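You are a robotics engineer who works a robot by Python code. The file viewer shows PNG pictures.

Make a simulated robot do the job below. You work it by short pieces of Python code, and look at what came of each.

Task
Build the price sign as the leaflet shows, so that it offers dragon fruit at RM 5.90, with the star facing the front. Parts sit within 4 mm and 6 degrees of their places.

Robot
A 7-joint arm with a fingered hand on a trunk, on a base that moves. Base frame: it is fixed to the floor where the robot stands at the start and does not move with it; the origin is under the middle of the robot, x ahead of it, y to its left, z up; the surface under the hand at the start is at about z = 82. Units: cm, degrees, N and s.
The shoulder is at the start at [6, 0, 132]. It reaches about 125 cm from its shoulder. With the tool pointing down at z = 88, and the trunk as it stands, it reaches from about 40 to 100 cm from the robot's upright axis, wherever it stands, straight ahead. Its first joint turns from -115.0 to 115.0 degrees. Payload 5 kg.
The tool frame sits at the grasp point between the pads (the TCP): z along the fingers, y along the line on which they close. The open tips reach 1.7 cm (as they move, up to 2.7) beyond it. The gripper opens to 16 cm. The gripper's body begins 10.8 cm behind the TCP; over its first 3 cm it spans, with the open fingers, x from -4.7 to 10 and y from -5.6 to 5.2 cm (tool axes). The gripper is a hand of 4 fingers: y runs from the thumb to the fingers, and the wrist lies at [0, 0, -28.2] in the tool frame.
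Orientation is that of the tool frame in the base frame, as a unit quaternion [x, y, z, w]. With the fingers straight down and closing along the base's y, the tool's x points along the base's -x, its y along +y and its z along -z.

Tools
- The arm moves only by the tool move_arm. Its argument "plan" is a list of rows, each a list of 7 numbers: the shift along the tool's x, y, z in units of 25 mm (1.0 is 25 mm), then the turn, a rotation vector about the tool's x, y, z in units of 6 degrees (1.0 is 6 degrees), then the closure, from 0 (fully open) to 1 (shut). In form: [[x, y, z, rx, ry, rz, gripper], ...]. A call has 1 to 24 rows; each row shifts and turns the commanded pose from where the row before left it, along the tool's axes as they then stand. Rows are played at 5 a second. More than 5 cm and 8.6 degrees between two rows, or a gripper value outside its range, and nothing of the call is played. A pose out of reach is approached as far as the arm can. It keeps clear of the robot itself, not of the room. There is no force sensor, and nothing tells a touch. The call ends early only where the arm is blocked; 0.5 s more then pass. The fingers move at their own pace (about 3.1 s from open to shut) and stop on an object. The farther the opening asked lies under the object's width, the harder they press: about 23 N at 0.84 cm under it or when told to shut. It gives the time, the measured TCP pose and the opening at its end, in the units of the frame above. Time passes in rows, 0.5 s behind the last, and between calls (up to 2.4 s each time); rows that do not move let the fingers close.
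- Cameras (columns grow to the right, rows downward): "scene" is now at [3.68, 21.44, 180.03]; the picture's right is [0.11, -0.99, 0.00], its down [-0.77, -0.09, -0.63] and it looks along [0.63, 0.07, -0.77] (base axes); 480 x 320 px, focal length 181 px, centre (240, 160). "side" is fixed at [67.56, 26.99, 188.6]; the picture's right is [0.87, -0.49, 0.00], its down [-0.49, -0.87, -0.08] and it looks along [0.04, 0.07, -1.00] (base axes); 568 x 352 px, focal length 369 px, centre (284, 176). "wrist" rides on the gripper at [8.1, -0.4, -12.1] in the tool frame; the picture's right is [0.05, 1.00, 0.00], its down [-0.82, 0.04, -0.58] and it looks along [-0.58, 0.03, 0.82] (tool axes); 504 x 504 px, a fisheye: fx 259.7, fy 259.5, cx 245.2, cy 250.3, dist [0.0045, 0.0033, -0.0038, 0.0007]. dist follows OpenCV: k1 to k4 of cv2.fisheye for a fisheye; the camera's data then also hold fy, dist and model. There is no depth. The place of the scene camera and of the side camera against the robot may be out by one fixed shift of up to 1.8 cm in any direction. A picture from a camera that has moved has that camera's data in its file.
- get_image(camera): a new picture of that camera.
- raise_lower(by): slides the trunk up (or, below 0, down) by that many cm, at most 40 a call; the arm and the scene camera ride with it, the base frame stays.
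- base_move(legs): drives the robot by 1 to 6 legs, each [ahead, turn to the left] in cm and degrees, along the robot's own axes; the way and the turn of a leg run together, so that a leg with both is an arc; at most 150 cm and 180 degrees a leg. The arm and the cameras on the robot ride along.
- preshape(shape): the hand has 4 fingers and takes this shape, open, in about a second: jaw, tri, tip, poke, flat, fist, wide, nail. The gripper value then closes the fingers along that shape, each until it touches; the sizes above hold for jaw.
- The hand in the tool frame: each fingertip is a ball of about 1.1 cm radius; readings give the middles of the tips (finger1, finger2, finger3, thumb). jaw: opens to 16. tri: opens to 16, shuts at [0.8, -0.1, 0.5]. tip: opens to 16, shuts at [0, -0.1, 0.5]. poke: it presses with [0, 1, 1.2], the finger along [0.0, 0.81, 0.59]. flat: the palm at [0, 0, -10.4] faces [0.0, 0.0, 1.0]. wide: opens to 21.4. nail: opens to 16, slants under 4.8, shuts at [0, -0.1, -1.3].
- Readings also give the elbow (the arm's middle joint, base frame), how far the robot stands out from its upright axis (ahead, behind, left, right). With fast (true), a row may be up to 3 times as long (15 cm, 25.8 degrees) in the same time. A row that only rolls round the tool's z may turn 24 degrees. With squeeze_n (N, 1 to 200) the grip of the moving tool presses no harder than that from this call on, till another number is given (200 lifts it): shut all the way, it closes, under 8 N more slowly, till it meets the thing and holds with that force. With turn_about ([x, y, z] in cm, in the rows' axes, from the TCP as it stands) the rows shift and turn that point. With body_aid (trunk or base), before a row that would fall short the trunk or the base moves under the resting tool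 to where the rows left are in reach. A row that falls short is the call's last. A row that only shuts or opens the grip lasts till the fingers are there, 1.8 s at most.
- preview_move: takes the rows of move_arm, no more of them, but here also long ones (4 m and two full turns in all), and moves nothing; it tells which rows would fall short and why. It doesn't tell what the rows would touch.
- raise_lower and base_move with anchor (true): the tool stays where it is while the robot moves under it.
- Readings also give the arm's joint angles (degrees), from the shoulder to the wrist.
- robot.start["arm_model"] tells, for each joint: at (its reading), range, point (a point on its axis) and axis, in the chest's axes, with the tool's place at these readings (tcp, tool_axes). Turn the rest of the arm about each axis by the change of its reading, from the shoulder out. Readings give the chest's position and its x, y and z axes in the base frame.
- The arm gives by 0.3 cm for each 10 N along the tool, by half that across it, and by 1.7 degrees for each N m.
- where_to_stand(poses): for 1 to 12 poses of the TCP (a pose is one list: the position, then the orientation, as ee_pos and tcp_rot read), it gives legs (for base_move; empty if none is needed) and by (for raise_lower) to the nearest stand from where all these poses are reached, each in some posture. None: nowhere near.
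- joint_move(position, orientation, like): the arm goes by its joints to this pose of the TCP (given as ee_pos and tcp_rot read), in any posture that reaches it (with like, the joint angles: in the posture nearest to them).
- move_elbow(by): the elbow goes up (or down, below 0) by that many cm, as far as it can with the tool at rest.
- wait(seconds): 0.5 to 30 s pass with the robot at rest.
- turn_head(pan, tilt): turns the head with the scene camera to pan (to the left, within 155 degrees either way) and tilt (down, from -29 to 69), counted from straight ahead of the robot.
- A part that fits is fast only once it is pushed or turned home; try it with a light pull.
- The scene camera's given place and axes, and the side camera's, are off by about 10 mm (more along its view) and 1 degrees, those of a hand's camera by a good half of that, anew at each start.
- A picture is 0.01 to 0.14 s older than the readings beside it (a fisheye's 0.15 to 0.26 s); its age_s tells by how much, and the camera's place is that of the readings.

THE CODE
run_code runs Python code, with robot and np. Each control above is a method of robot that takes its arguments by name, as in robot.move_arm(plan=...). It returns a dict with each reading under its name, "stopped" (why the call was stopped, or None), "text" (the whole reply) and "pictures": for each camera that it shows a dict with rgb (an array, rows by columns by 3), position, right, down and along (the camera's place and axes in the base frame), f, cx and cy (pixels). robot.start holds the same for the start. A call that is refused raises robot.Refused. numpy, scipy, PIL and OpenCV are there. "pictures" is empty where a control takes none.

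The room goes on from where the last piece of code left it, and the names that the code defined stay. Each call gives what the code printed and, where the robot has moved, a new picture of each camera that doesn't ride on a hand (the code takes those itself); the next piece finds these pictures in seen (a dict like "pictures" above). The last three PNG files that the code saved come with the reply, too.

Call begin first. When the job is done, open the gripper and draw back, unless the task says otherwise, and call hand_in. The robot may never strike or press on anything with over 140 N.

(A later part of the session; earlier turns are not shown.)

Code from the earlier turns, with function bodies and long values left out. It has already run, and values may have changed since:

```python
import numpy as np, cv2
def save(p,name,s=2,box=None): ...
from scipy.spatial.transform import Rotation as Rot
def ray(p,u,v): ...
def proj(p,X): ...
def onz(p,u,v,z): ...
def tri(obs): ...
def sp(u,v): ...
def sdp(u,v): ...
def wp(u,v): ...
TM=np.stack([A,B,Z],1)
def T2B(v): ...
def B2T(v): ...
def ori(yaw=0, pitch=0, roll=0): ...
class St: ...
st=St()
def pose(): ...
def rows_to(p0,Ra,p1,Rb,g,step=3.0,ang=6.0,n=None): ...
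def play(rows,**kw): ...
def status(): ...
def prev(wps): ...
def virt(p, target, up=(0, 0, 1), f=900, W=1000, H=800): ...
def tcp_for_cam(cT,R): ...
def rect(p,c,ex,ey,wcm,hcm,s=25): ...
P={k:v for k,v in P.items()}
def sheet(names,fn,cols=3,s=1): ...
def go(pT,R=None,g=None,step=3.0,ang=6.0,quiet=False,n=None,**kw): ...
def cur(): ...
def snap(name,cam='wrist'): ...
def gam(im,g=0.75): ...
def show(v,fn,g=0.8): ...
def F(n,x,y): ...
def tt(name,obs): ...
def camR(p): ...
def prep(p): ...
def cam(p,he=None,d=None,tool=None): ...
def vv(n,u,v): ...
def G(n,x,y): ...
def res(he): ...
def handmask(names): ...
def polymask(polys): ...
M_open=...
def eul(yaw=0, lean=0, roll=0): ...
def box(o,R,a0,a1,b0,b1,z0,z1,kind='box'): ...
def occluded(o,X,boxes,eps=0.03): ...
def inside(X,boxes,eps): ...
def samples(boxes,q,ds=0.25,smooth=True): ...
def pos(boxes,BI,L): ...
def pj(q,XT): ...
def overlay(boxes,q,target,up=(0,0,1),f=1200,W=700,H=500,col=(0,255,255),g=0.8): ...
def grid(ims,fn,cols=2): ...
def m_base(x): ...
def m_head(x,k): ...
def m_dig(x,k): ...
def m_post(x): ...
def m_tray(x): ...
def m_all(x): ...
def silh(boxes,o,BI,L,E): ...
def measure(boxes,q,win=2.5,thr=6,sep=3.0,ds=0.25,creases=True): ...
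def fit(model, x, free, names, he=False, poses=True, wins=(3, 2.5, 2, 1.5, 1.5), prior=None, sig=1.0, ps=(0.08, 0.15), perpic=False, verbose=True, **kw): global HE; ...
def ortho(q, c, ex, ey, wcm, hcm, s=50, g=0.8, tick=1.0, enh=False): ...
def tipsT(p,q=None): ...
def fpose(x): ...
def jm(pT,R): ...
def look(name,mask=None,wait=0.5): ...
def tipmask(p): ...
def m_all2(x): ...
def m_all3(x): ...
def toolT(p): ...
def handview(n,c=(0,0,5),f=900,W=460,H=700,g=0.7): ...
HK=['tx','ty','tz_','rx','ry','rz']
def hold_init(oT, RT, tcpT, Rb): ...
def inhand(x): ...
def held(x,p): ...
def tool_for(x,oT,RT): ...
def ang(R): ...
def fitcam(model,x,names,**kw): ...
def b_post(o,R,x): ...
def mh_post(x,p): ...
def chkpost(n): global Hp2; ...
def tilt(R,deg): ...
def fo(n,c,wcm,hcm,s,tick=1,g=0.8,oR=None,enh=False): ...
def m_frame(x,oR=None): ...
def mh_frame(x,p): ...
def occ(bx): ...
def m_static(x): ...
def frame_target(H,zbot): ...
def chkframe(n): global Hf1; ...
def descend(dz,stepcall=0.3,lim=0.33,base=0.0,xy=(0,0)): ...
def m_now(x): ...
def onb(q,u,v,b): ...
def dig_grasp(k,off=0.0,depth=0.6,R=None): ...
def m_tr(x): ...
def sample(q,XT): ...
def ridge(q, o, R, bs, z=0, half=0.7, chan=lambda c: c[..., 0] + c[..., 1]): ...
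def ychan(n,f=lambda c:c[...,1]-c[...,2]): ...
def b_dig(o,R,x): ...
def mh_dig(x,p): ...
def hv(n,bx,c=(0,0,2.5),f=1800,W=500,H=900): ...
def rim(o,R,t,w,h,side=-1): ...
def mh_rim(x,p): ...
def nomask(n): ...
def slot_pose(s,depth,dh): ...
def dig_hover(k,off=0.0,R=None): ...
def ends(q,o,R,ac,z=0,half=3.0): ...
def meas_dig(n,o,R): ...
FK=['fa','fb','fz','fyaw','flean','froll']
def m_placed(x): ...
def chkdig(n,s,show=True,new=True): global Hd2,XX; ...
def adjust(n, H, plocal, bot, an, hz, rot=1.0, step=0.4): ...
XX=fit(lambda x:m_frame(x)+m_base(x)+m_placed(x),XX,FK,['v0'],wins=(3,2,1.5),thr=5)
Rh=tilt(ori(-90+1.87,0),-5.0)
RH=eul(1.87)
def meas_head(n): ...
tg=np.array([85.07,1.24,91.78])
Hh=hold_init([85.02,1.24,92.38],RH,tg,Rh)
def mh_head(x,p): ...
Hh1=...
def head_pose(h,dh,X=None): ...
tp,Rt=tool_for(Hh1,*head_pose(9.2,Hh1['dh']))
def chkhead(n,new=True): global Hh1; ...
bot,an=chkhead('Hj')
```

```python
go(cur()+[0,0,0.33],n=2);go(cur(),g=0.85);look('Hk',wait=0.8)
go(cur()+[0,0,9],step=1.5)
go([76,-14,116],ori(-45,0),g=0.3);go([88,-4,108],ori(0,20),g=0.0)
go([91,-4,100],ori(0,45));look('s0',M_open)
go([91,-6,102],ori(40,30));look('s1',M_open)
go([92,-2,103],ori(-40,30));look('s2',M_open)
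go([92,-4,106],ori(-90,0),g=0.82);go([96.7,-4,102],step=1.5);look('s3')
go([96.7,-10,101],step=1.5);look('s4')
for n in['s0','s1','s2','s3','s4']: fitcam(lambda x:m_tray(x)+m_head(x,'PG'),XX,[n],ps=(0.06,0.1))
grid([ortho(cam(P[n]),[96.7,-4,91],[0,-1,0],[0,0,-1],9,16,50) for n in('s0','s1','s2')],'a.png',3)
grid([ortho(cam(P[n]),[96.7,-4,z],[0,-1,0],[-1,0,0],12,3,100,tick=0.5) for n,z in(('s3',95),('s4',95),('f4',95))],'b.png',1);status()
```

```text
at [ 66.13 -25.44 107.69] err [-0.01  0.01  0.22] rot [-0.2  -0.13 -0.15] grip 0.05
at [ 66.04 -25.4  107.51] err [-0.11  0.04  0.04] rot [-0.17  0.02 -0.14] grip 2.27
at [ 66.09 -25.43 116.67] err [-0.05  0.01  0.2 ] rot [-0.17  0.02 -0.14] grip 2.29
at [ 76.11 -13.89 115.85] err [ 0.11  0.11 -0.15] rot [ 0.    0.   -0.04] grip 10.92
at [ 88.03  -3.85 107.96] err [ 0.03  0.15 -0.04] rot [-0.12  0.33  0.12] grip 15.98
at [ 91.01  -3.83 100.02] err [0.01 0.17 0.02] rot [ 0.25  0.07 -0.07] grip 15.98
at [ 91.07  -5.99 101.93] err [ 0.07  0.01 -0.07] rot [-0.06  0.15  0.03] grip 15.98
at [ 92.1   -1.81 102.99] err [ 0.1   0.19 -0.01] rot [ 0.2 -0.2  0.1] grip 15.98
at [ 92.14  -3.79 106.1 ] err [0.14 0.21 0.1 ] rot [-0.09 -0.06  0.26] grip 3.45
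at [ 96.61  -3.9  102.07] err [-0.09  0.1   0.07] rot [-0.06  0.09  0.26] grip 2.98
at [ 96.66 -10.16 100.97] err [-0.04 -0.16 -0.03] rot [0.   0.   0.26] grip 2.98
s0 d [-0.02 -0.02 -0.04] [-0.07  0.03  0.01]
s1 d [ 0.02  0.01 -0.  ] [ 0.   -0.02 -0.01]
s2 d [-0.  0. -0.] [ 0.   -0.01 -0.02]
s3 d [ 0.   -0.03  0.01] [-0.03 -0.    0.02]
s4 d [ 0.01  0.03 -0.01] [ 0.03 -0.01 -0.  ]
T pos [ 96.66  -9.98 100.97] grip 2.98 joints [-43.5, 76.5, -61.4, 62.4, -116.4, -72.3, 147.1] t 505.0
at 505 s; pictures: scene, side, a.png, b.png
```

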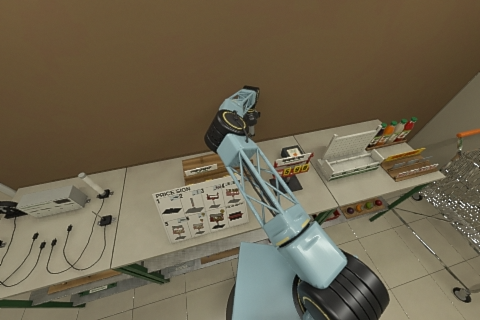

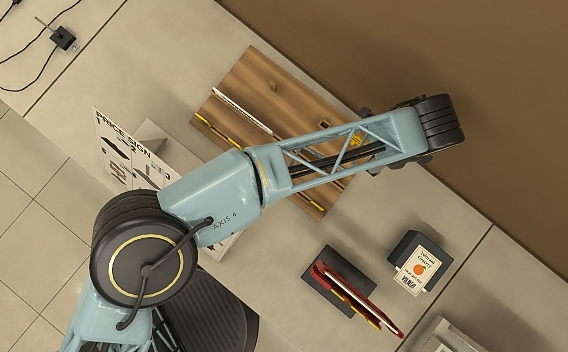

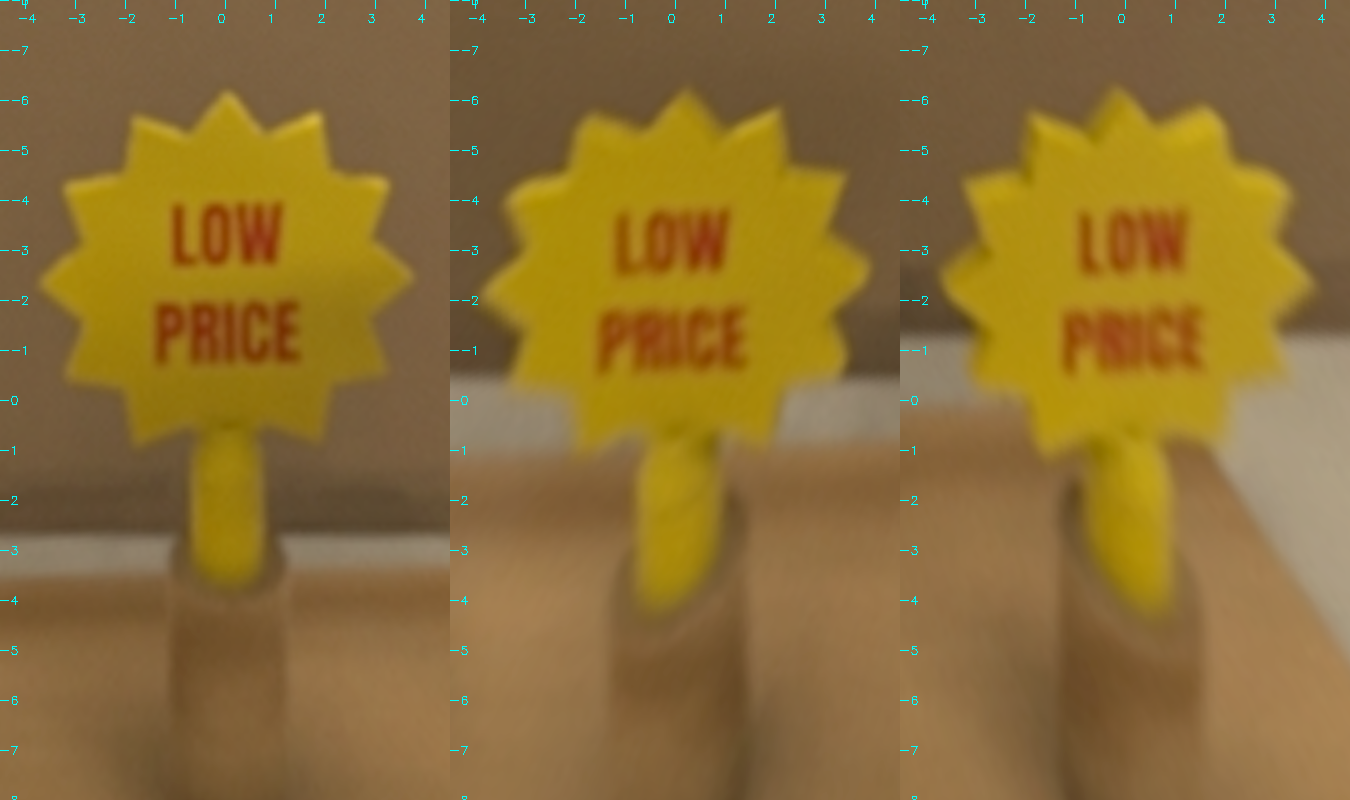

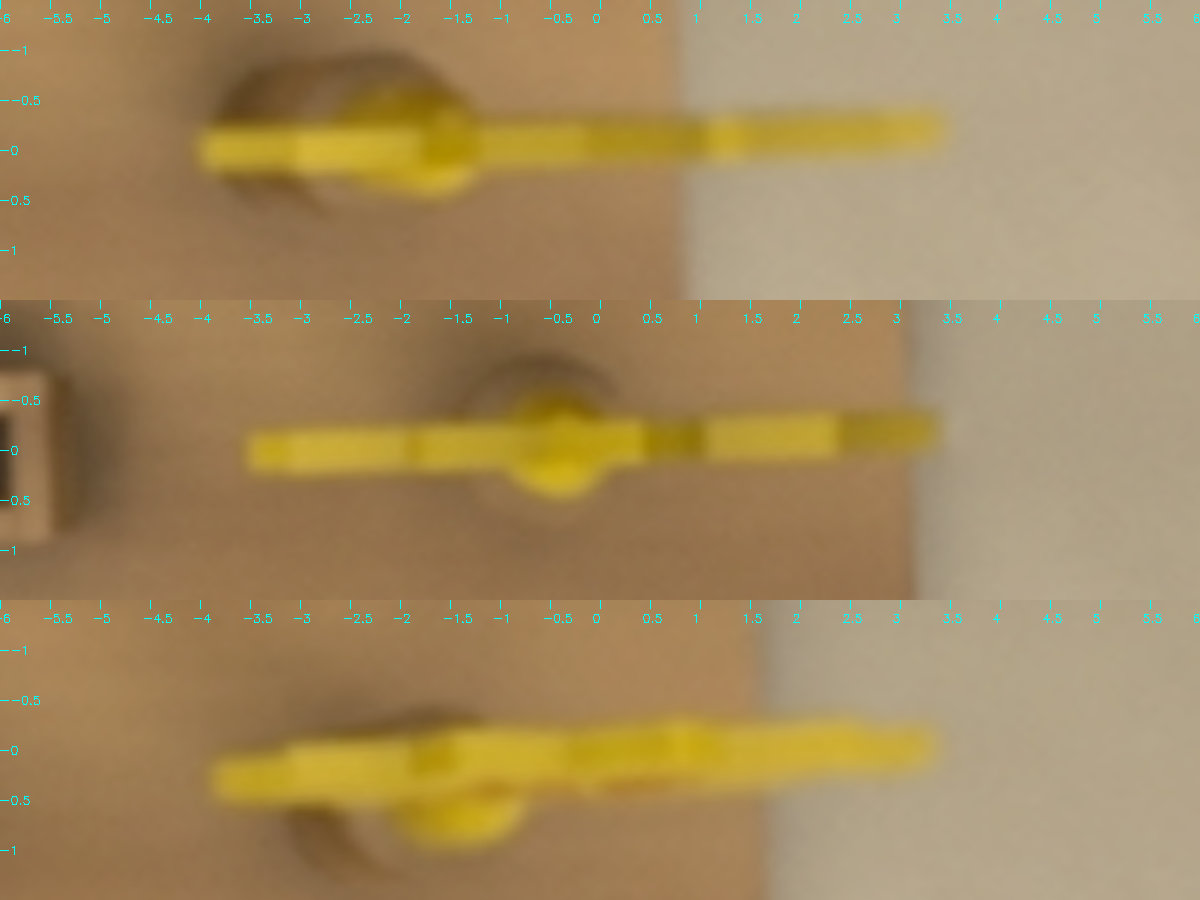

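```python
go([95,-9,108],step=1.5);go([86,-6,122],step=2.5);go([76,-4,132],step=2.5);status()
Rs=tilt(ori(92,0),-5.0)
r=robot.joint_move(position=T2B([76,-4,133]).tolist(),orientation=Rot.from_matrix(ori(0,0)).as_quat().tolist(),like=[-5,25,15,95,-10,60,-65]);st.r=r
st.cp=T2B([76,-4,133]);st.cR=ori(0,0);print(r['text'])
```

```text
at [ 95.11  -8.93 107.95] err [ 0.11  0.07 -0.05] rot [-0.09 -0.06  0.26] grip 2.98
at [ 86.02  -5.9  121.97] err [ 0.02  0.1  -0.03] rot [-0.09 -0.06  0.2 ] grip 2.98
at [ 75.98  -3.86 131.97] err [-0.02  0.14 -0.03] rot [0.  0.  0.1] grip 2.98
T pos [ 75.98  -3.86 131.97] grip 2.98 joints [-71.2, 47.1, -80.6, 94.8, -132.8, -79.7, 142.5] t 509.9
time_s: 519.6
ee_pos: [72.21, 24.06, 133.04]
tcp_rot: [-0.187, 0.982, 0.002, -0.001]
grip_width: 2.95
shape: jaw
fingertips: [[3.01, 2.52, 0.63], [-0.04, 2.51, 0.58], [-2.99, 2.5, 0.69], [-0.02, -2.73, 0.47]]
joint angles: [0.9, 23.6, 29.6, 93.8, -12.3, 65.9, -79.8]
elbow: [34.49, 1.68, 176.14]
trunk travel left (down, up): [-67.4, 31.6]
robot x, y, heading: [5.28, -0.03, -0.1]
stands out: [73.6, 31.0, 35.0, 35.0]
chest position: [5.09, 0.07, 131.96]
chest axes: [[1.0, 0.0002, -0.0003], [-0.0002, 1.0, 0.0001], [0.0003, -0.0001, 1.0]]
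head pan, tilt: [6.3, 50.8]
at 520 s; pictures: scene, side
```

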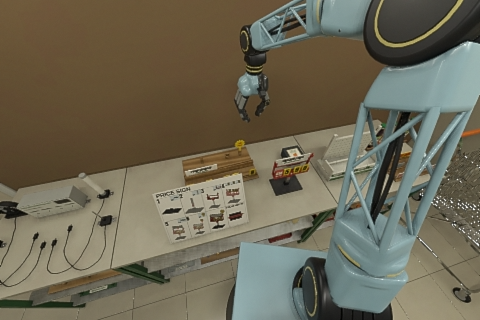

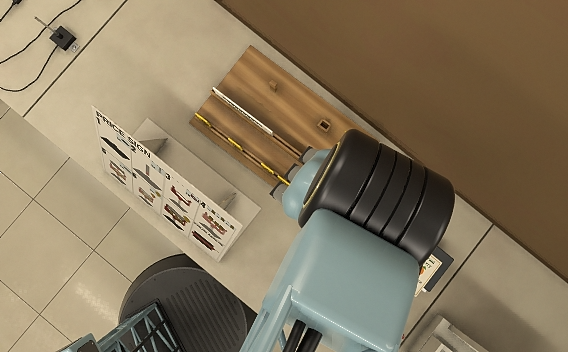

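```python
def b_star(o,R,x):
    h=x['sr']/np.sqrt(2);t=x['st']/2;bx=[box(o,R@eul(0,0,a),-t,t,-h,h,-h,h) for a in(15,45,75)]
    return bx
def stem_boxes(o,R,x,q):
    # a flat card through the axis that faces the camera gives the cylinder's outline
    v=R.T@(B2T(q['position'])-o);Rz=R@eul(np.degrees(np.arctan2(v[1],v[0])));r=x['sd_']/2
    return [box(o,Rz,-0.01,0.01,-r,r,-x['sl'],-3.0),box(o,Rz,0,r*0.97,-0.25,0.25,-x['sl'],-3.3)]
XS=dict(sa=96.8,sb=-4.05,sz=93.4,syaw=2,slean=0,sroll=0,sr=3.7,st=0.4,sd_=1.4,sl=5.7)
def m_star(x,p):
    o=np.array([x['sa'],x['sb'],x['sz']]);R=eul(x['syaw'],x['slean'],x['sroll']);return b_star(o,R,x)+stem_boxes(o,R,x,cam(p))
sn=[ychan(n) for n in['s0','s1','s2','s3','s4','f4','c2','c3','c4','p0','p1']]
XS=fit(m_star,XS,list(XS),sn,poses=False,perpic=True,wins=(3,2,1.5),creases=False,ds=0.15,sep=2.0,prior=dict(st=0.03))
grid([overlay(m_star(XS,P[n]),cam(P[n]),[96.8,-4,92],f=1100,W=460,H=650) for n in('s0','s1','p1')],'a.png',3)
go([82,-4,118],ori(92,0),ang=6)
st.r=robot.preshape(shape='tip');st.g=0
go(cur(),Rs,g=0.85,squeeze_n=10);st.r=robot.wait(seconds=2)
oS=np.array([XS['sa'],XS['sb'],XS['sz']]);RS=eul(XS['syaw'],XS['slean'],XS['sroll'])
ts=oS+RS@[0,0,1.6]-B2T(Rs@np.array([0,0.07,0.5]));print(ts)
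prev([(ts+[0,0,10],Rs),(ts,Rs),(ts+[0,0,10],Rs),([80,-15,122],Rs),([66.1,-36.8,120],tilt(ori(89.3,0),-6)),([66.1,-36.8,114],tilt(ori(89.3,0),-6))]);status()
```

```text
n 1392 med|r| 0.39
sa=96.70(0.01) sb=-4.05(0.01) sz=93.46(0.02) syaw=1.63(0.22) slean=0.14(0.24) sroll=-0.15(0.23) sr=3.60(0.01) st=0.41(0.02) sd_=1.26(0.06) sl=5.60(0.11)
at [ 81.9   -4.15 117.94] err [-0.1  -0.15 -0.06] rot [ 0.07 -0.09  0.26] grip 2.95
at [ 81.86  -4.1  117.98] err [-0.14 -0.1  -0.02] rot [ 0.3  -0.    0.09] grip 13.82
[96.82 -4.04 95.55]
every row is in reach
fingertips at the last pose, as now bent (base frame): [[64.8, -17.0, 116.7], [73.0, -10.7, 113.8], [62.5, -11.4, 116.9], [77.6, -8.9, 113.4]]
T pos [ 81.89  -4.11 117.97] grip 2.69 joints [6.8, 45.3, 44.3, 87.4, -32.1, 66.0, -158.8] t 527.1
at 527 s; pictures: scene, side, a.png
```

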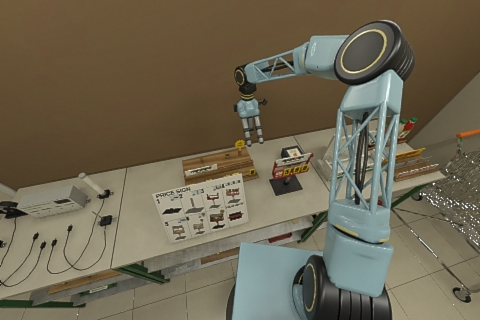

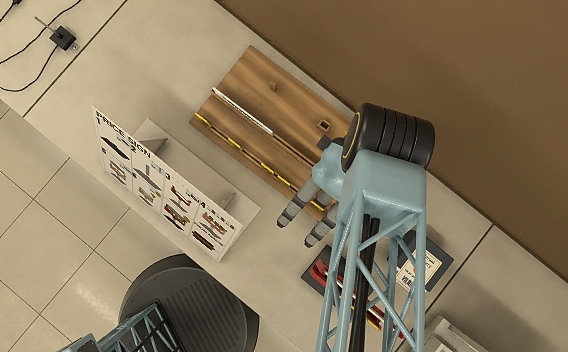

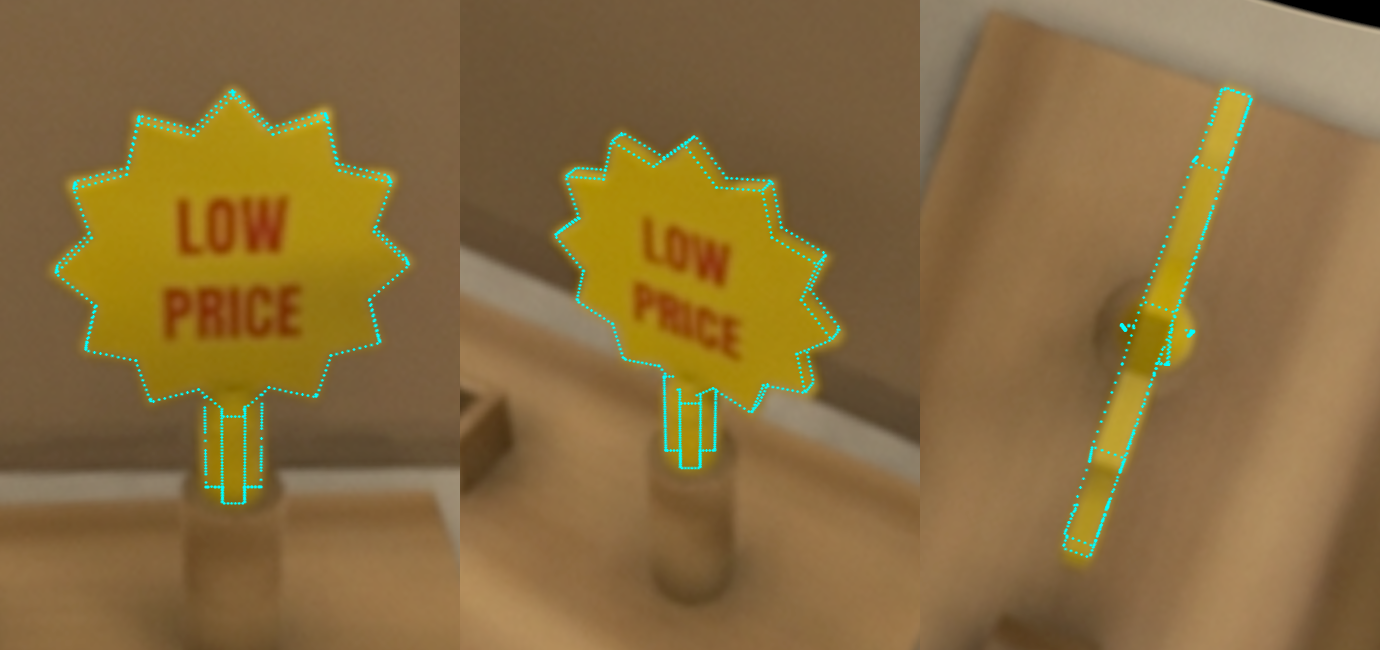

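```python
Rs=tilt(ori(91.7,0),-4.0)
ts=oS+RS@[0,0,1.6]-B2T(Rs@np.array([0,0.07,0.5]))
go([93,-4,110],Rs,step=2);go(ts+[0,0,7],step=1.5);go(ts+[0,0,3.3],step=1);look('Sa')
X_=fit(m_star,XS,['sa','sb','sz','syaw','slean','sroll'],[ychan('Sa')],poses=False,perpic=True,wins=(3,2,1.5),creases=False,ds=0.15,sep=2.0,prior=dict(sz=0.08,slean=0.3,sroll=0.3))
t_=toolT(P['Sa'])[0];print('tool-cmd',t_-cur(),'star in cmd frame',np.array([X_['sa'],X_['sb'],X_['sz']])-(t_-cur()))
go(ts+[0,0,1.5],step=0.6);look('Sb')
X_=fit(m_star,XS,['sa','sb','sz','syaw','slean','sroll'],[ychan('Sb')],poses=False,perpic=True,wins=(3,2,1.5),creases=False,ds=0.15,sep=2.0,prior=dict(sz=0.08,slean=0.3,sroll=0.3))
t_=toolT(P['Sb'])[0];print('tool-cmd',t_-cur(),'star in cmd frame',np.array([X_['sa'],X_['sb'],X_['sz']])-(t_-cur()))
grid([hv('Sb',m_star(X_,P['Sb']),(0.5,0,3),f=1300,W=600,H=900)],'a.png',1);status()
```

```text
at [ 93.03  -4.1  109.83] err [ 0.03 -0.1  -0.17] rot [-0.18  0.   -0.16] grip 2.43
at [ 96.82  -3.99 102.5 ] err [ 0.02  0.05 -0.06] rot [-0.18  0.   -0.16] grip 2.43
at [96.9  -4.02 98.83] err [ 0.09  0.02 -0.03] rot [-0.18  0.   -0.16] grip 2.43
n 36 med|r| 0.18
sa=96.68(0.05) sb=-4.16(0.24) sz=93.46(0.08) syaw=1.72(1.10) slean=0.15(0.29) sroll=-0.15(0.30)
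tool-cmd [ 0.03 -0.04 -0.13] star in cmd frame [96.65 -4.12 93.59]
at [96.82 -4.03 97.05] err [ 0.01  0.02 -0.01] rot [-0.18  0.   -0.16] grip 2.43
n 50 med|r| 0.75
sa=96.62(0.04) sb=-3.86(0.14) sz=93.46(0.08) syaw=3.34(0.86) slean=0.20(0.29) sroll=-0.15(0.30)
tool-cmd [-0.03 -0.02  0.11] star in cmd frame [96.65 -3.84 93.35]
T pos [96.81 -4.03 97.07] grip 2.43 joints [-5.9, 72.3, 36.4, 56.3, -38.7, 65.9, -163.6] t 534.0
at 534 s; pictures: scene, side, a.png
```

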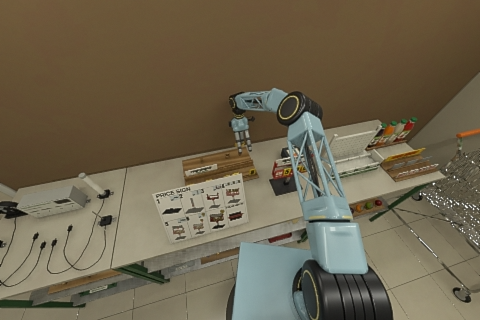

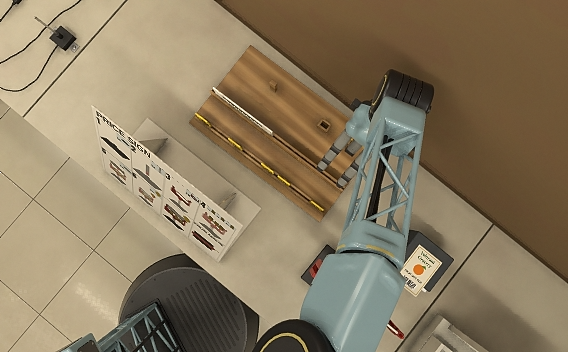

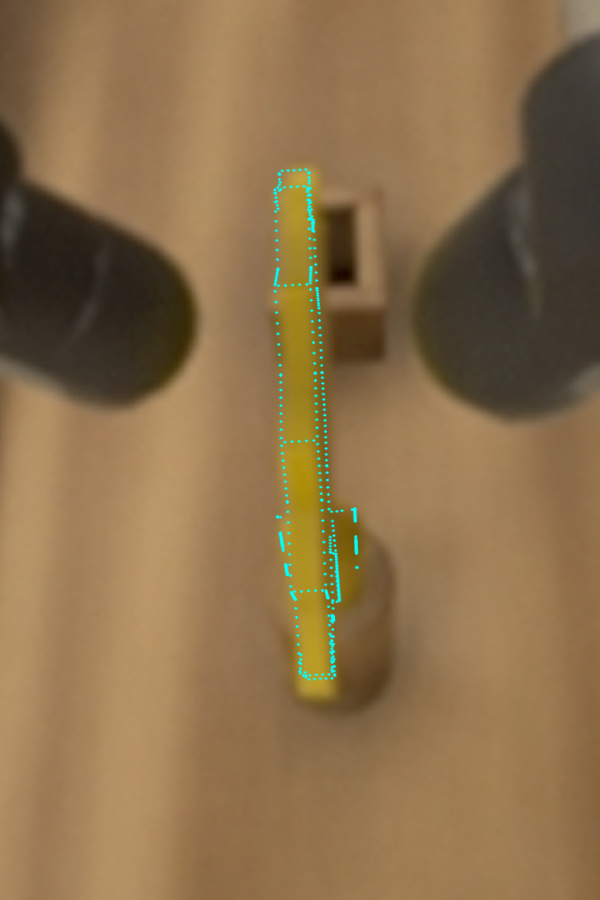

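```python
tg=np.array([96.77,-4.04,95.55])
go(tg,step=0.5);look('Sc0');go(cur(),g=0.93,squeeze_n=12);look('Sc')
go(cur(),g=1.0,squeeze_n=12);look('Sd',wait=1.5);print(st.r['grip_width'],st.r['fingertips'])
go(tg+[0,0,1],step=0.25);go(tg+[0,0,3],step=0.4);look('Se');print(st.r['grip_width'],st.r['fingertips'])
go(tg+[0,0,8],step=1);look('Sf');print(st.r['grip_width'],st.r['fingertips'])
grid([handview(n,(0.8,0,2.5),f=1300,W=280,H=1000) for n in('Sc0','Sc','Sd','Se','Sf')],'a.png',5)
```

```text
at [96.75 -4.08 95.46] err [-0.02 -0.04 -0.09] rot [-0.18  0.   -0.16] grip 2.43
at [96.72 -4.08 95.5 ] err [-0.05 -0.04 -0.05] rot [-0.18  0.   -0.16] grip 1.13
at [96.72 -4.08 95.49] err [-0.05 -0.04 -0.06] rot [-0.18  0.   -0.16] grip 0.0
0.0 [[3.09, 10.48, 0.06], [-0.02, 0.97, 0.6], [-2.98, 9.49, 0.45], [0.02, -1.06, 0.42]]
at [96.74 -4.02 96.51] err [-0.03  0.02 -0.04] rot [-0.18  0.   -0.16] grip 0.0
at [96.77 -4.1  98.45] err [ 0.   -0.06 -0.1 ] rot [-0.14 -0.25 -0.26] grip 0.0
0.0 [[3.09, 10.48, 0.06], [-0.02, 0.97, 0.6], [-2.98, 9.49, 0.45], [0.02, -1.06, 0.42]]
at [ 96.81  -4.04 103.36] err [ 0.04 -0.   -0.19] rot [-0.11 -0.09 -0.26] grip 0.0
0.0 [[3.03, 10.44, 0.1], [-0.02, 0.97, 0.6], [-2.98, 9.49, 0.45], [0.02, -1.06, 0.42]]
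at 545 s; pictures: scene, side, a.png
```

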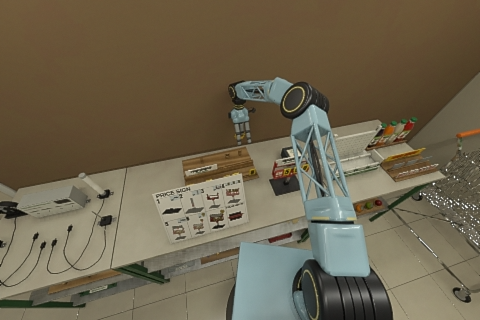

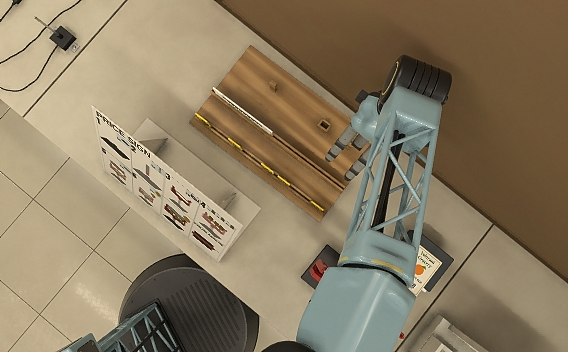

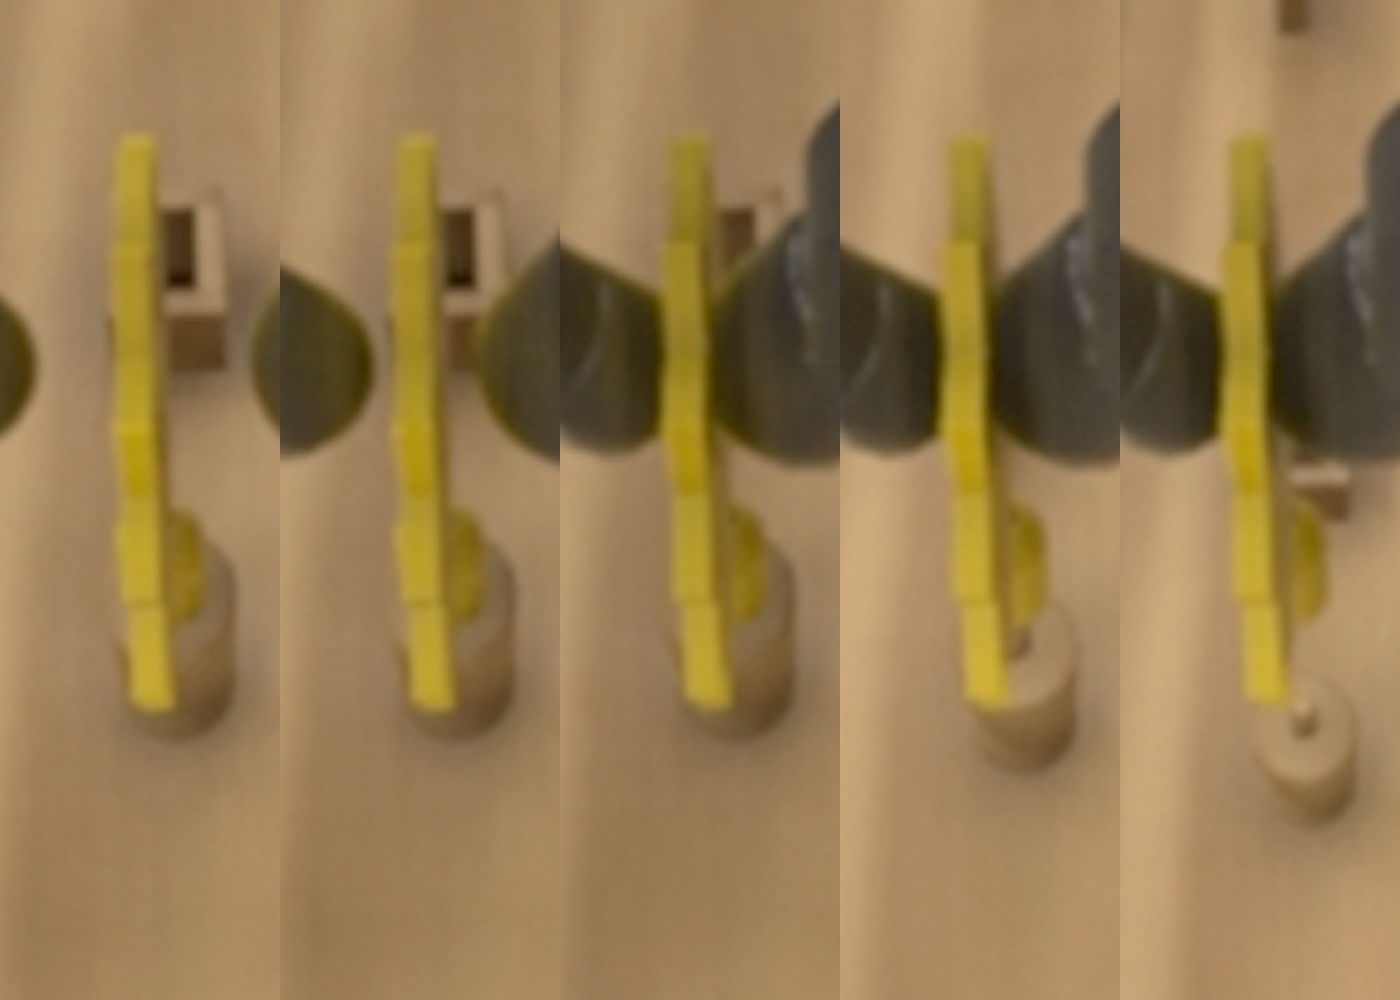

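```python
def star_rim(o,R,x,q):
    Ro=x['sr'];Ri=Ro*np.cos(np.pi/4)/np.cos(np.pi/6);c=B2T(q['position']);bx=occ(b_star(o,R,x))
    pt=[np.array([0,(Ro if k%2==0 else Ri)*np.cos(k*np.pi/12),(Ro if k%2==0 else Ri)*np.sin(k*np.pi/12)]) for k in range(25)]
    v0=np.array([0,-8.1,14.0])
    for k in range(24):
        d=pt[k+1]-pt[k];L=np.linalg.norm(d);d=d/L;nn=np.array([0,d[2],-d[1]]);m=(pt[k]+pt[k+1])/2
        if nn@(v0-m)/np.linalg.norm(v0-m)<0.15: continue
        Rk=R@np.stack([[1,0,0],np.cross(nn,[1,0,0]),nn],1)
        bx.append((o+R@(m-nn*0.01),Rk,np.array([x['st']/2,L/2,0.01]),'ghost'))
    return bx+stem_boxes(o,R,x,q)[:1]
def mh_star(x,p): return star_rim(*held(x,p),x,cam(p))
Hs=hold_init([96.65,-4.05,93.46],eul(1.7,0.1,-0.1),tg+[-0.02,-0.02,-0.05],Rs);Hs.update(sr=3.7,st=0.4,sd_=1.35,sl=5.65)
kw=dict(poses=False,perpic=True,wins=(3,2,1.5),ds=0.08,sep=0,thr=3)
Hs0=fit(mh_star,Hs,HK+['sr','sd_'],[nomask('Sc0')],prior=dict(tz_=0.08,tx=0.1,ry=0.3,rx=0.3,sr=0.1,sd_=0.1),**kw)
o,R=held(Hs0,P['Sc0']);print(o,ang(R),'stem foot',o-R[:,2]*5.65)
go([93,-6,112],step=1.5);go([82,-20,121],step=2.5);go([76,-30,121],step=2.5);look('Sg')
for n in['Sd','Se','Sf','Sg']:
    Hs1=fit(mh_star,Hs0,HK,[nomask(n)],prior=dict(tz_=0.06,tx=0.06,ry=0.7,rx=1.5),**kw)
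    t,R=inhand(Hs1);print(n,'foot in tool',t-R[:,2]*5.65)
t,R=inhand(Hs0);print('before: foot in tool',t-R[:,2]*5.65)
grid([hv(n,mh_star(H,P[n]),(0.8,0,2.5),f=1700,W=400,H=1000) for n,H in(('Sc0',Hs0),('Sg',Hs1))]+[handview('Sg',(0.8,0,2.5),1700,400,1000)],'a.png',3)
```

```text
n 295 med|r| 0.23
tx=-0.03(0.05) ty=-0.08(0.02) tz_=2.03(0.07) rx=-0.01(0.21) ry=-0.03(0.29) rz=-0.44(0.32) sr=3.71(0.04) sd_=1.34(0.07)
[96.68 -4.03 93.4 ] [ 2.    0.16 -0.21] stem foot [96.66 -4.05 87.75]
at [ 92.77  -5.9  112.04] err [-0.23  0.1   0.04] rot [-0.11 -0.09 -0.26] grip 0.0
at [ 82.03 -20.02 120.85] err [ 0.03 -0.02 -0.15] rot [-0.11 -0.09 -0.1 ] grip 0.0
at [ 76.24 -29.97 120.96] err [ 0.24  0.03 -0.04] rot [-0.11 -0.09 -0.1 ] grip 0.0
n 285 med|r| 0.28
tx=-0.06(0.03) ty=-0.04(0.02) tz_=2.02(0.05) rx=0.98(0.30) ry=0.07(0.58) rz=-0.08(0.39)
Sd foot in tool [-0.04 -0.52  7.65]
n 250 med|r| 0.24
tx=-0.05(0.04) ty=-0.06(0.02) tz_=2.02(0.05) rx=1.21(0.28) ry=0.08(0.59) rz=0.28(0.35)
Se foot in tool [-0.03 -0.56  7.65]
n 236 med|r| 0.25
tx=-0.06(0.04) ty=-0.06(0.02) tz_=2.01(0.05) rx=1.20(0.34) ry=0.15(0.61) rz=0.32(0.35)
Sf foot in tool [-0.03 -0.56  7.64]
n 253 med|r| 0.31
tx=-0.06(0.04) ty=-0.06(0.02) tz_=2.02(0.05) rx=1.26(0.30) ry=0.11(0.58) rz=0.33(0.32)
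Sg foot in tool [-0.04 -0.57  7.65]
before: foot in tool [-0.03 -0.46  7.67]
at 551 s; pictures: scene, side, a.png
```

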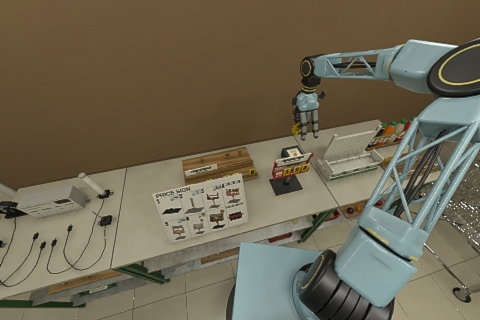

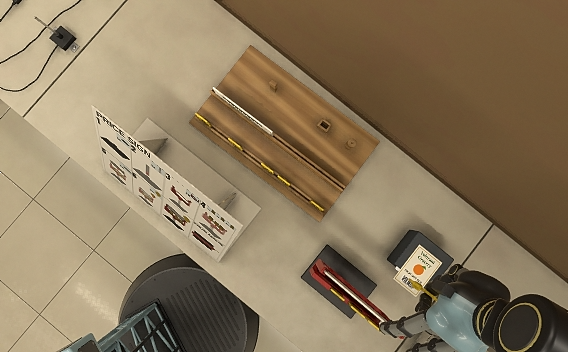

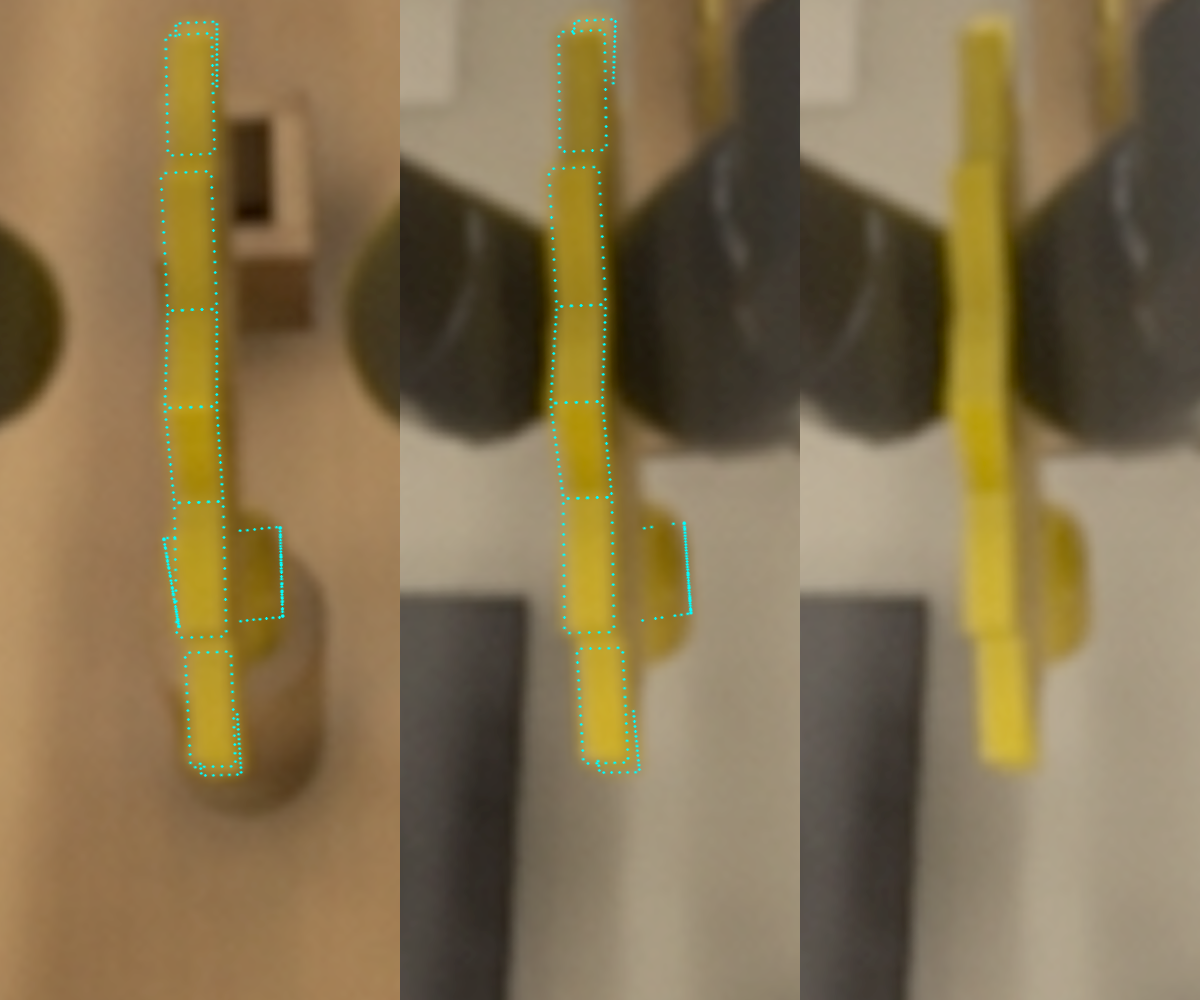

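```python
XX.update(fa=64.99,fb=-25.72,fz=99.07,fyaw=-0.7,flean=-0.5,froll=-0.4)
PIN=np.array([XX['na'],XX['nb'],0]);print(PIN,XX['nz'],XX['kz1'])
def star_pose(h):
    o,R=fpose(XX);return o+R@(PIN+[0,0,h+5.65]),R
def m_card(x):
    o,R=fpose(x);return b_dig(o+R@np.array([1.225,0,9.03]),R,dict(dt=0.4,dw=19.6,dh=5.27))
def chkstar(n,new=True):
    global Hs1
    if new: look(n)
    P[n]['d']=np.zeros(6)
    Hs1=fit(mh_star,Hs1,HK,[nomask(n)],prior=dict(tz_=0.04,tx=0.04,ry=0.4,rx=0.8),**{**kw,'wins':(2,1.5)})
    o,R=held(Hs1,P[n]);so=occ(b_star(o,R,Hs1)+[box(o,R,-.7,.7,-.7,.7,-5.65,-3)])
    Xn=fit(lambda x:m_frame(x)+m_placed(x)+occ(m_card(x))+so,XX,FK,[n],poses=False,wins=(4,3,2,1.5),thr=5,prior=dict(fa=0.3,fb=0.2,fz=0.12,fyaw=1.5,flean=0.7,froll=0.5))
    of,Rf_=fpose(Xn);bot=Rf_.T@(o-R[:,2]*5.65-of)-PIN
    print('foot rel. pin axis',bot,'angles',ang(Rf_.T@R))
    t_,R_=toolT(P[n]);print('read-cmd',t_-cur(),st.r['grip_width'],st.r['joint angles'])
    c=of+Rf_@(PIN+[0,0,9]);bx=m_frame(Xn)+m_card(Xn)+mh_star(Hs1,P[n])
    grid([overlay(bx,cam(P[n]),c,up=(0,1,0),f=2600,W=500,H=800),gam(virt(cam(P[n]),c,up=(0,1,0),f=2600,W=500,H=800)['rgb'],0.7),overlay(bx+m_base(Xn),cam(P[n]),c+[0,5,-3],up=(0,1,0),f=800,W=400,H=800)],'a.png',3)
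    st.Xn=Xn
    return bot,ang(Rf_.T@R)
tp,Rt=tool_for(Hs1,*star_pose(12.4));print(tp,ang(TM.T@Rt@ori(90).T@TM))
go(tp+[0,0,2],Rt,step=2);go(tp,step=0.7)
bot,an=chkstar('Sh')
```

```text
[  1.24 -11.03   0.  ] 9.38226345272017 7.813052945105024
[ 66.04 -36.69 119.23] [-0.4   4.66 -0.17]
at [ 65.88 -36.75 121.35] err [-0.15 -0.06  0.12] rot [ 0.17 -0.21 -0.09] grip 0.0
at [ 65.99 -36.79 119.16] err [-0.05 -0.1  -0.07] rot [ 0.21 -0.05  0.01] grip 0.0
n 258 med|r| 0.33
tx=-0.06(0.03) ty=-0.07(0.02) tz_=2.02(0.04) rx=1.60(0.24) ry=0.13(0.36) rz=0.42(0.33)
n 139 med|r| 0.41
fa=65.16(0.04) fb=-25.75(0.07) fz=99.08(0.10) fyaw=-1.30(0.27) flean=-0.55(0.53) froll=-0.48(0.40)
foot rel. pin axis [-0.   -0.   12.43] angles [ 0.39 -0.32  0.21]
read-cmd [-0.   -0.04  0.06] 0.0 [52.8, 50.5, 68.8, 100.2, -50.3, 71.8, -169.8]
at 554 s; pictures: scene, side, a.png
```

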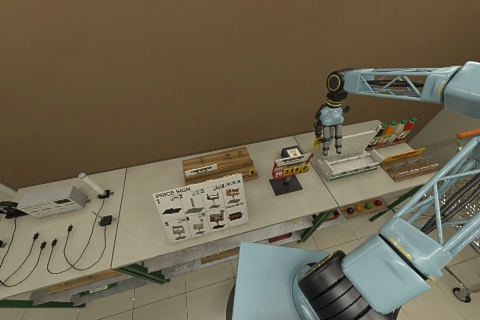

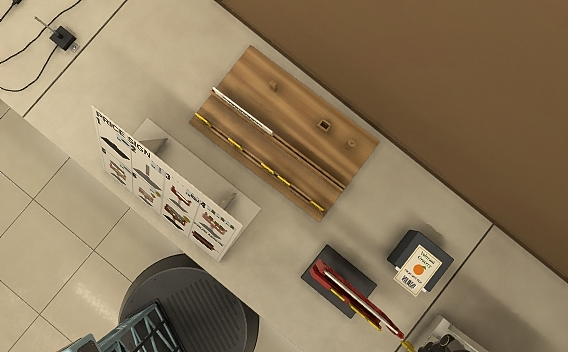

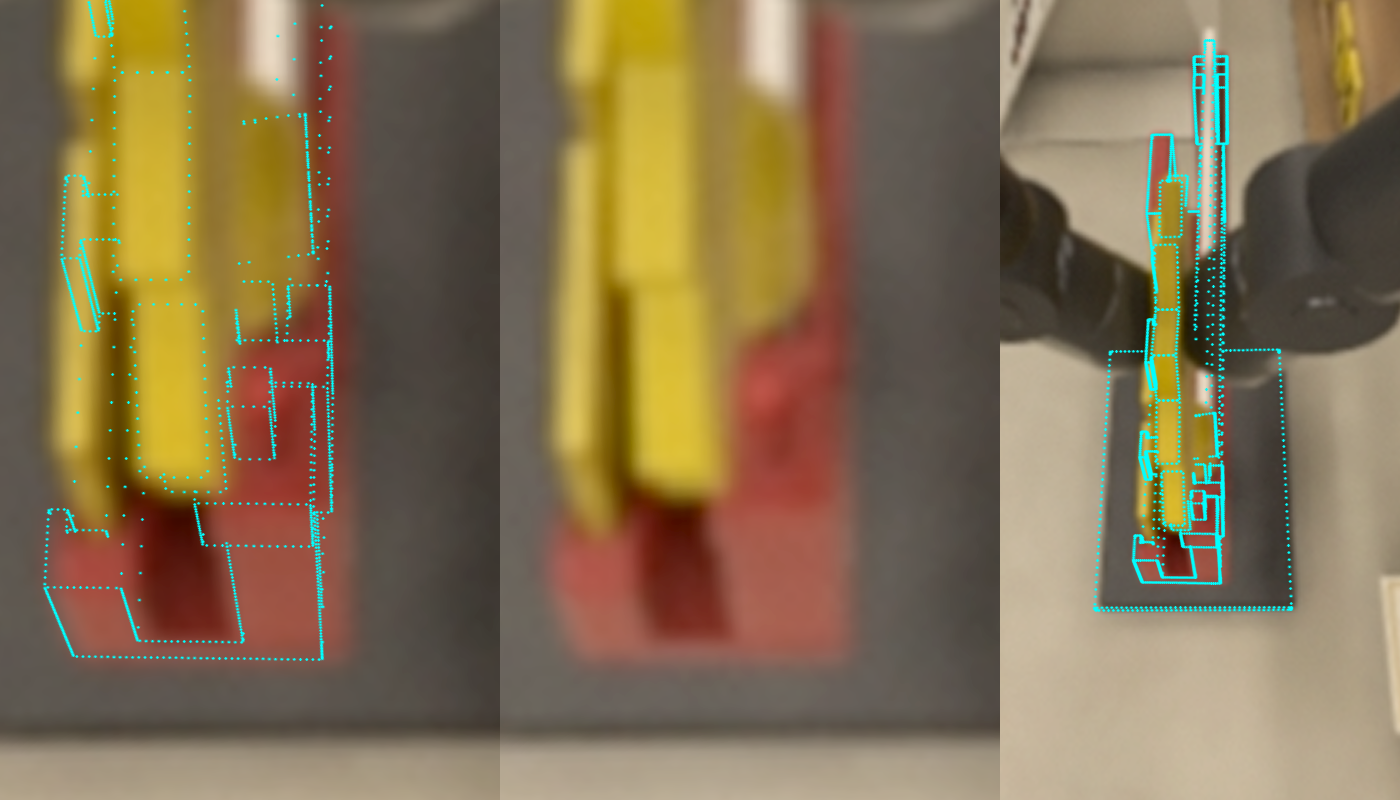

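```python
def pinview(n,z=None,w=4,s=150):
    of,Rf_=fpose(XX);c=of+Rf_@(PIN+[0,0,9.3 if z is None else z])
    o,R=held(Hs1,P[n]);print(n,'plane centre',c,'foot rel. to it',o-R[:,2]*5.65-c)
    return ortho(cam(P[n]),c,[1,0,0],[0,-1,0],w,w,s,tick=0.5,enh=True)
go(tp+[-1.6,0,-1.5],step=0.7);look('Si')
go(tp+[-0.8,0,-1.5],step=0.7);look('Sj')
grid([pinview(n,w=3) for n in('Sh','Si','Sj')]+[pinview(n,7.8,w=3) for n in('Sh','Si','Sj')],'a.png',3);status()
```

```text
at [ 64.31 -36.6  117.8 ] err [-0.12  0.09  0.07] rot [ 0.2  -0.05 -0.15] grip 0.0
at [ 65.29 -36.73 117.7 ] err [ 0.05 -0.04 -0.03] rot [0.14 0.05 0.01] grip 0.0
Sh plane centre [ 66.01 -36.7  108.46] foot rel. to it [ 0.02 -0.    3.16]
Si plane centre [ 66.01 -36.7  108.46] foot rel. to it [-1.8  -0.    1.75]
Sj plane centre [ 66.01 -36.7  108.46] foot rel. to it [-0.87 -0.05  1.69]
Sh plane centre [ 66.02 -36.71 106.96] foot rel. to it [0.01 0.01 4.66]
Si plane centre [ 66.02 -36.71 106.96] foot rel. to it [-1.81  0.01  3.25]
Sj plane centre [ 66.02 -36.71 106.96] foot rel. to it [-0.89 -0.04  3.19]
T pos [ 65.27 -36.75 117.7 ] grip 0.0 joints [53.3, 50.7, 68.1, 101.8, -51.0, 70.2, -169.3] t 556.9
at 557 s; pictures: scene, side, a.png
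```

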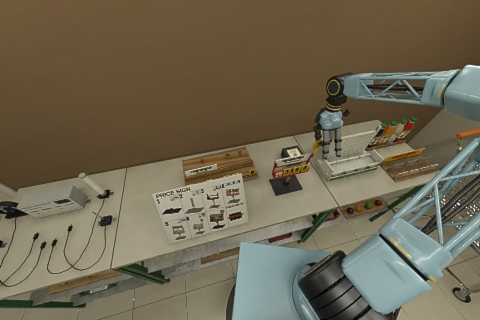

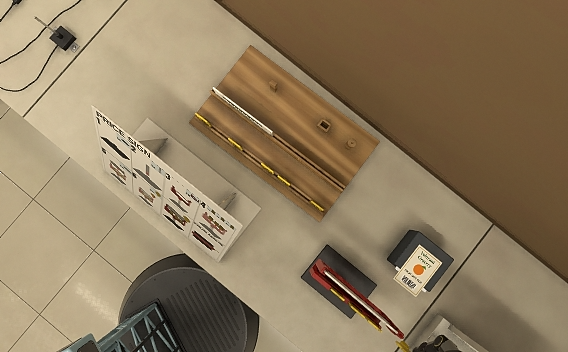

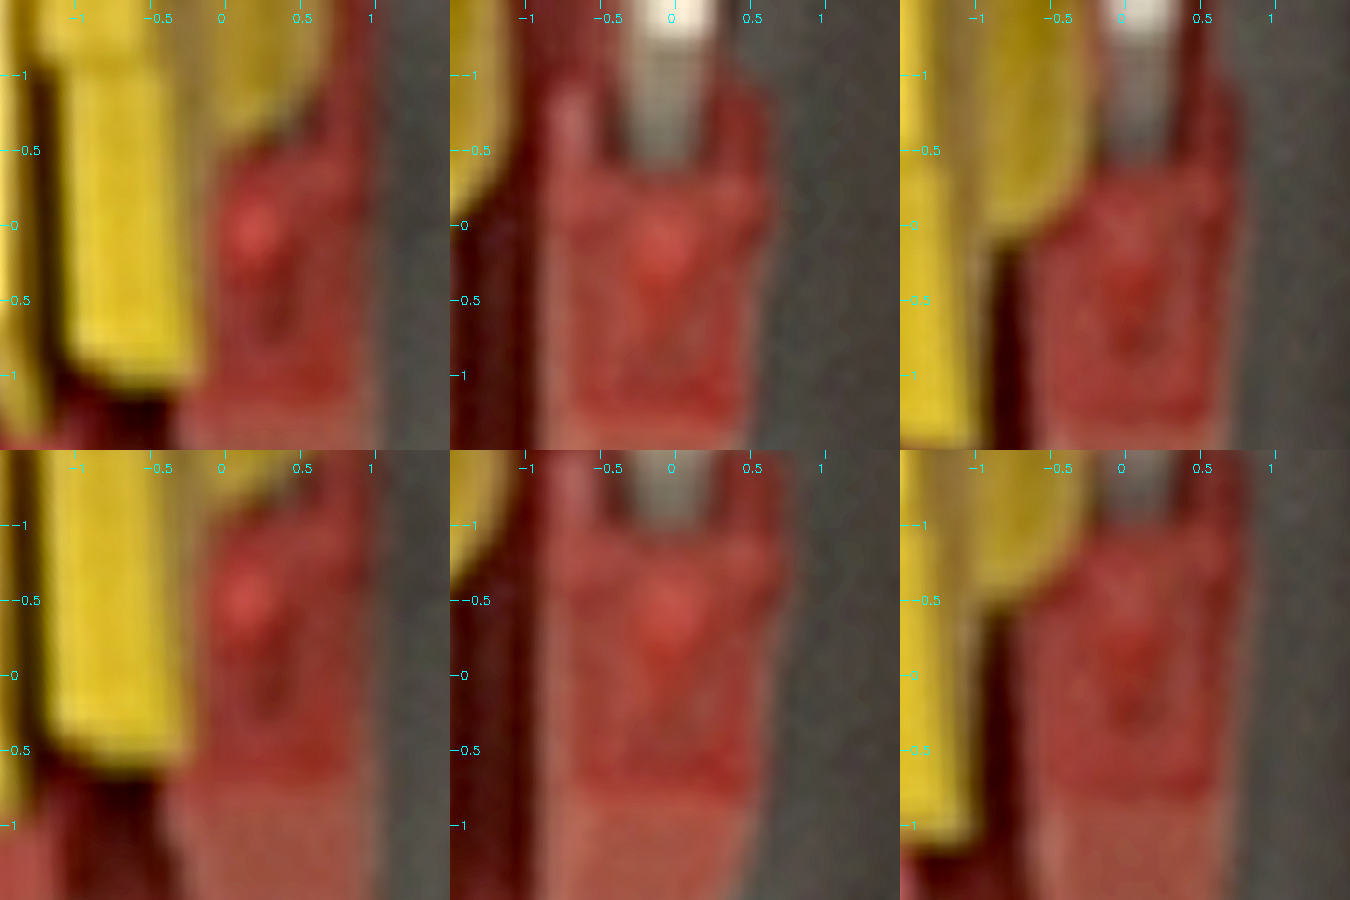

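```python
go(tp+[0.13,-0.10,-1.6],step=0.4);go(tp+[0.13,-0.10,-2.75],step=0.3);look('Sk')
Hs1=fit(mh_star,Hs1,HK,[nomask('Sk')],prior=dict(tz_=0.04,tx=0.04,ry=0.4,rx=0.8),**{**kw,'wins':(2,1.5)})
o,R=held(Hs1,P['Sk']);of,Rf_=fpose(XX);foot=o-R[:,2]*5.65
grid([pinview('Sk',w=4,s=115),pinview('Sk',7.8,w=4,s=115),pinview('Sk',float((foot-of)[2]),w=4,s=115)],'a.png',3);status()
```

```text
at [ 66.1  -36.86 117.55] err [-0.07 -0.07 -0.08] rot [ 0.23  0.11 -0.16] grip 0.0
at [ 66.09 -36.83 116.43] err [-0.07 -0.04 -0.05] rot [ 0.2  -0.05 -0.25] grip 0.0
n 255 med|r| 0.28
tx=-0.06(0.03) ty=-0.12(0.02) tz_=2.02(0.04) rx=1.93(0.25) ry=0.19(0.35) rz=0.45(0.35)
Sk plane centre [ 66.01 -36.7  108.46] foot rel. to it [ 0.03 -0.16  0.39]
Sk plane centre [ 66.02 -36.71 106.96] foot rel. to it [ 0.02 -0.15  1.89]
Sk plane centre [ 66.01 -36.69 108.93] foot rel. to it [ 0.03 -0.16 -0.09]
T pos [ 66.1  -36.82 116.44] grip 0.0 joints [52.2, 52.0, 67.3, 100.8, -52.0, 70.1, -168.9] t 559.7
at 560 s; pictures: scene, side, a.png
```

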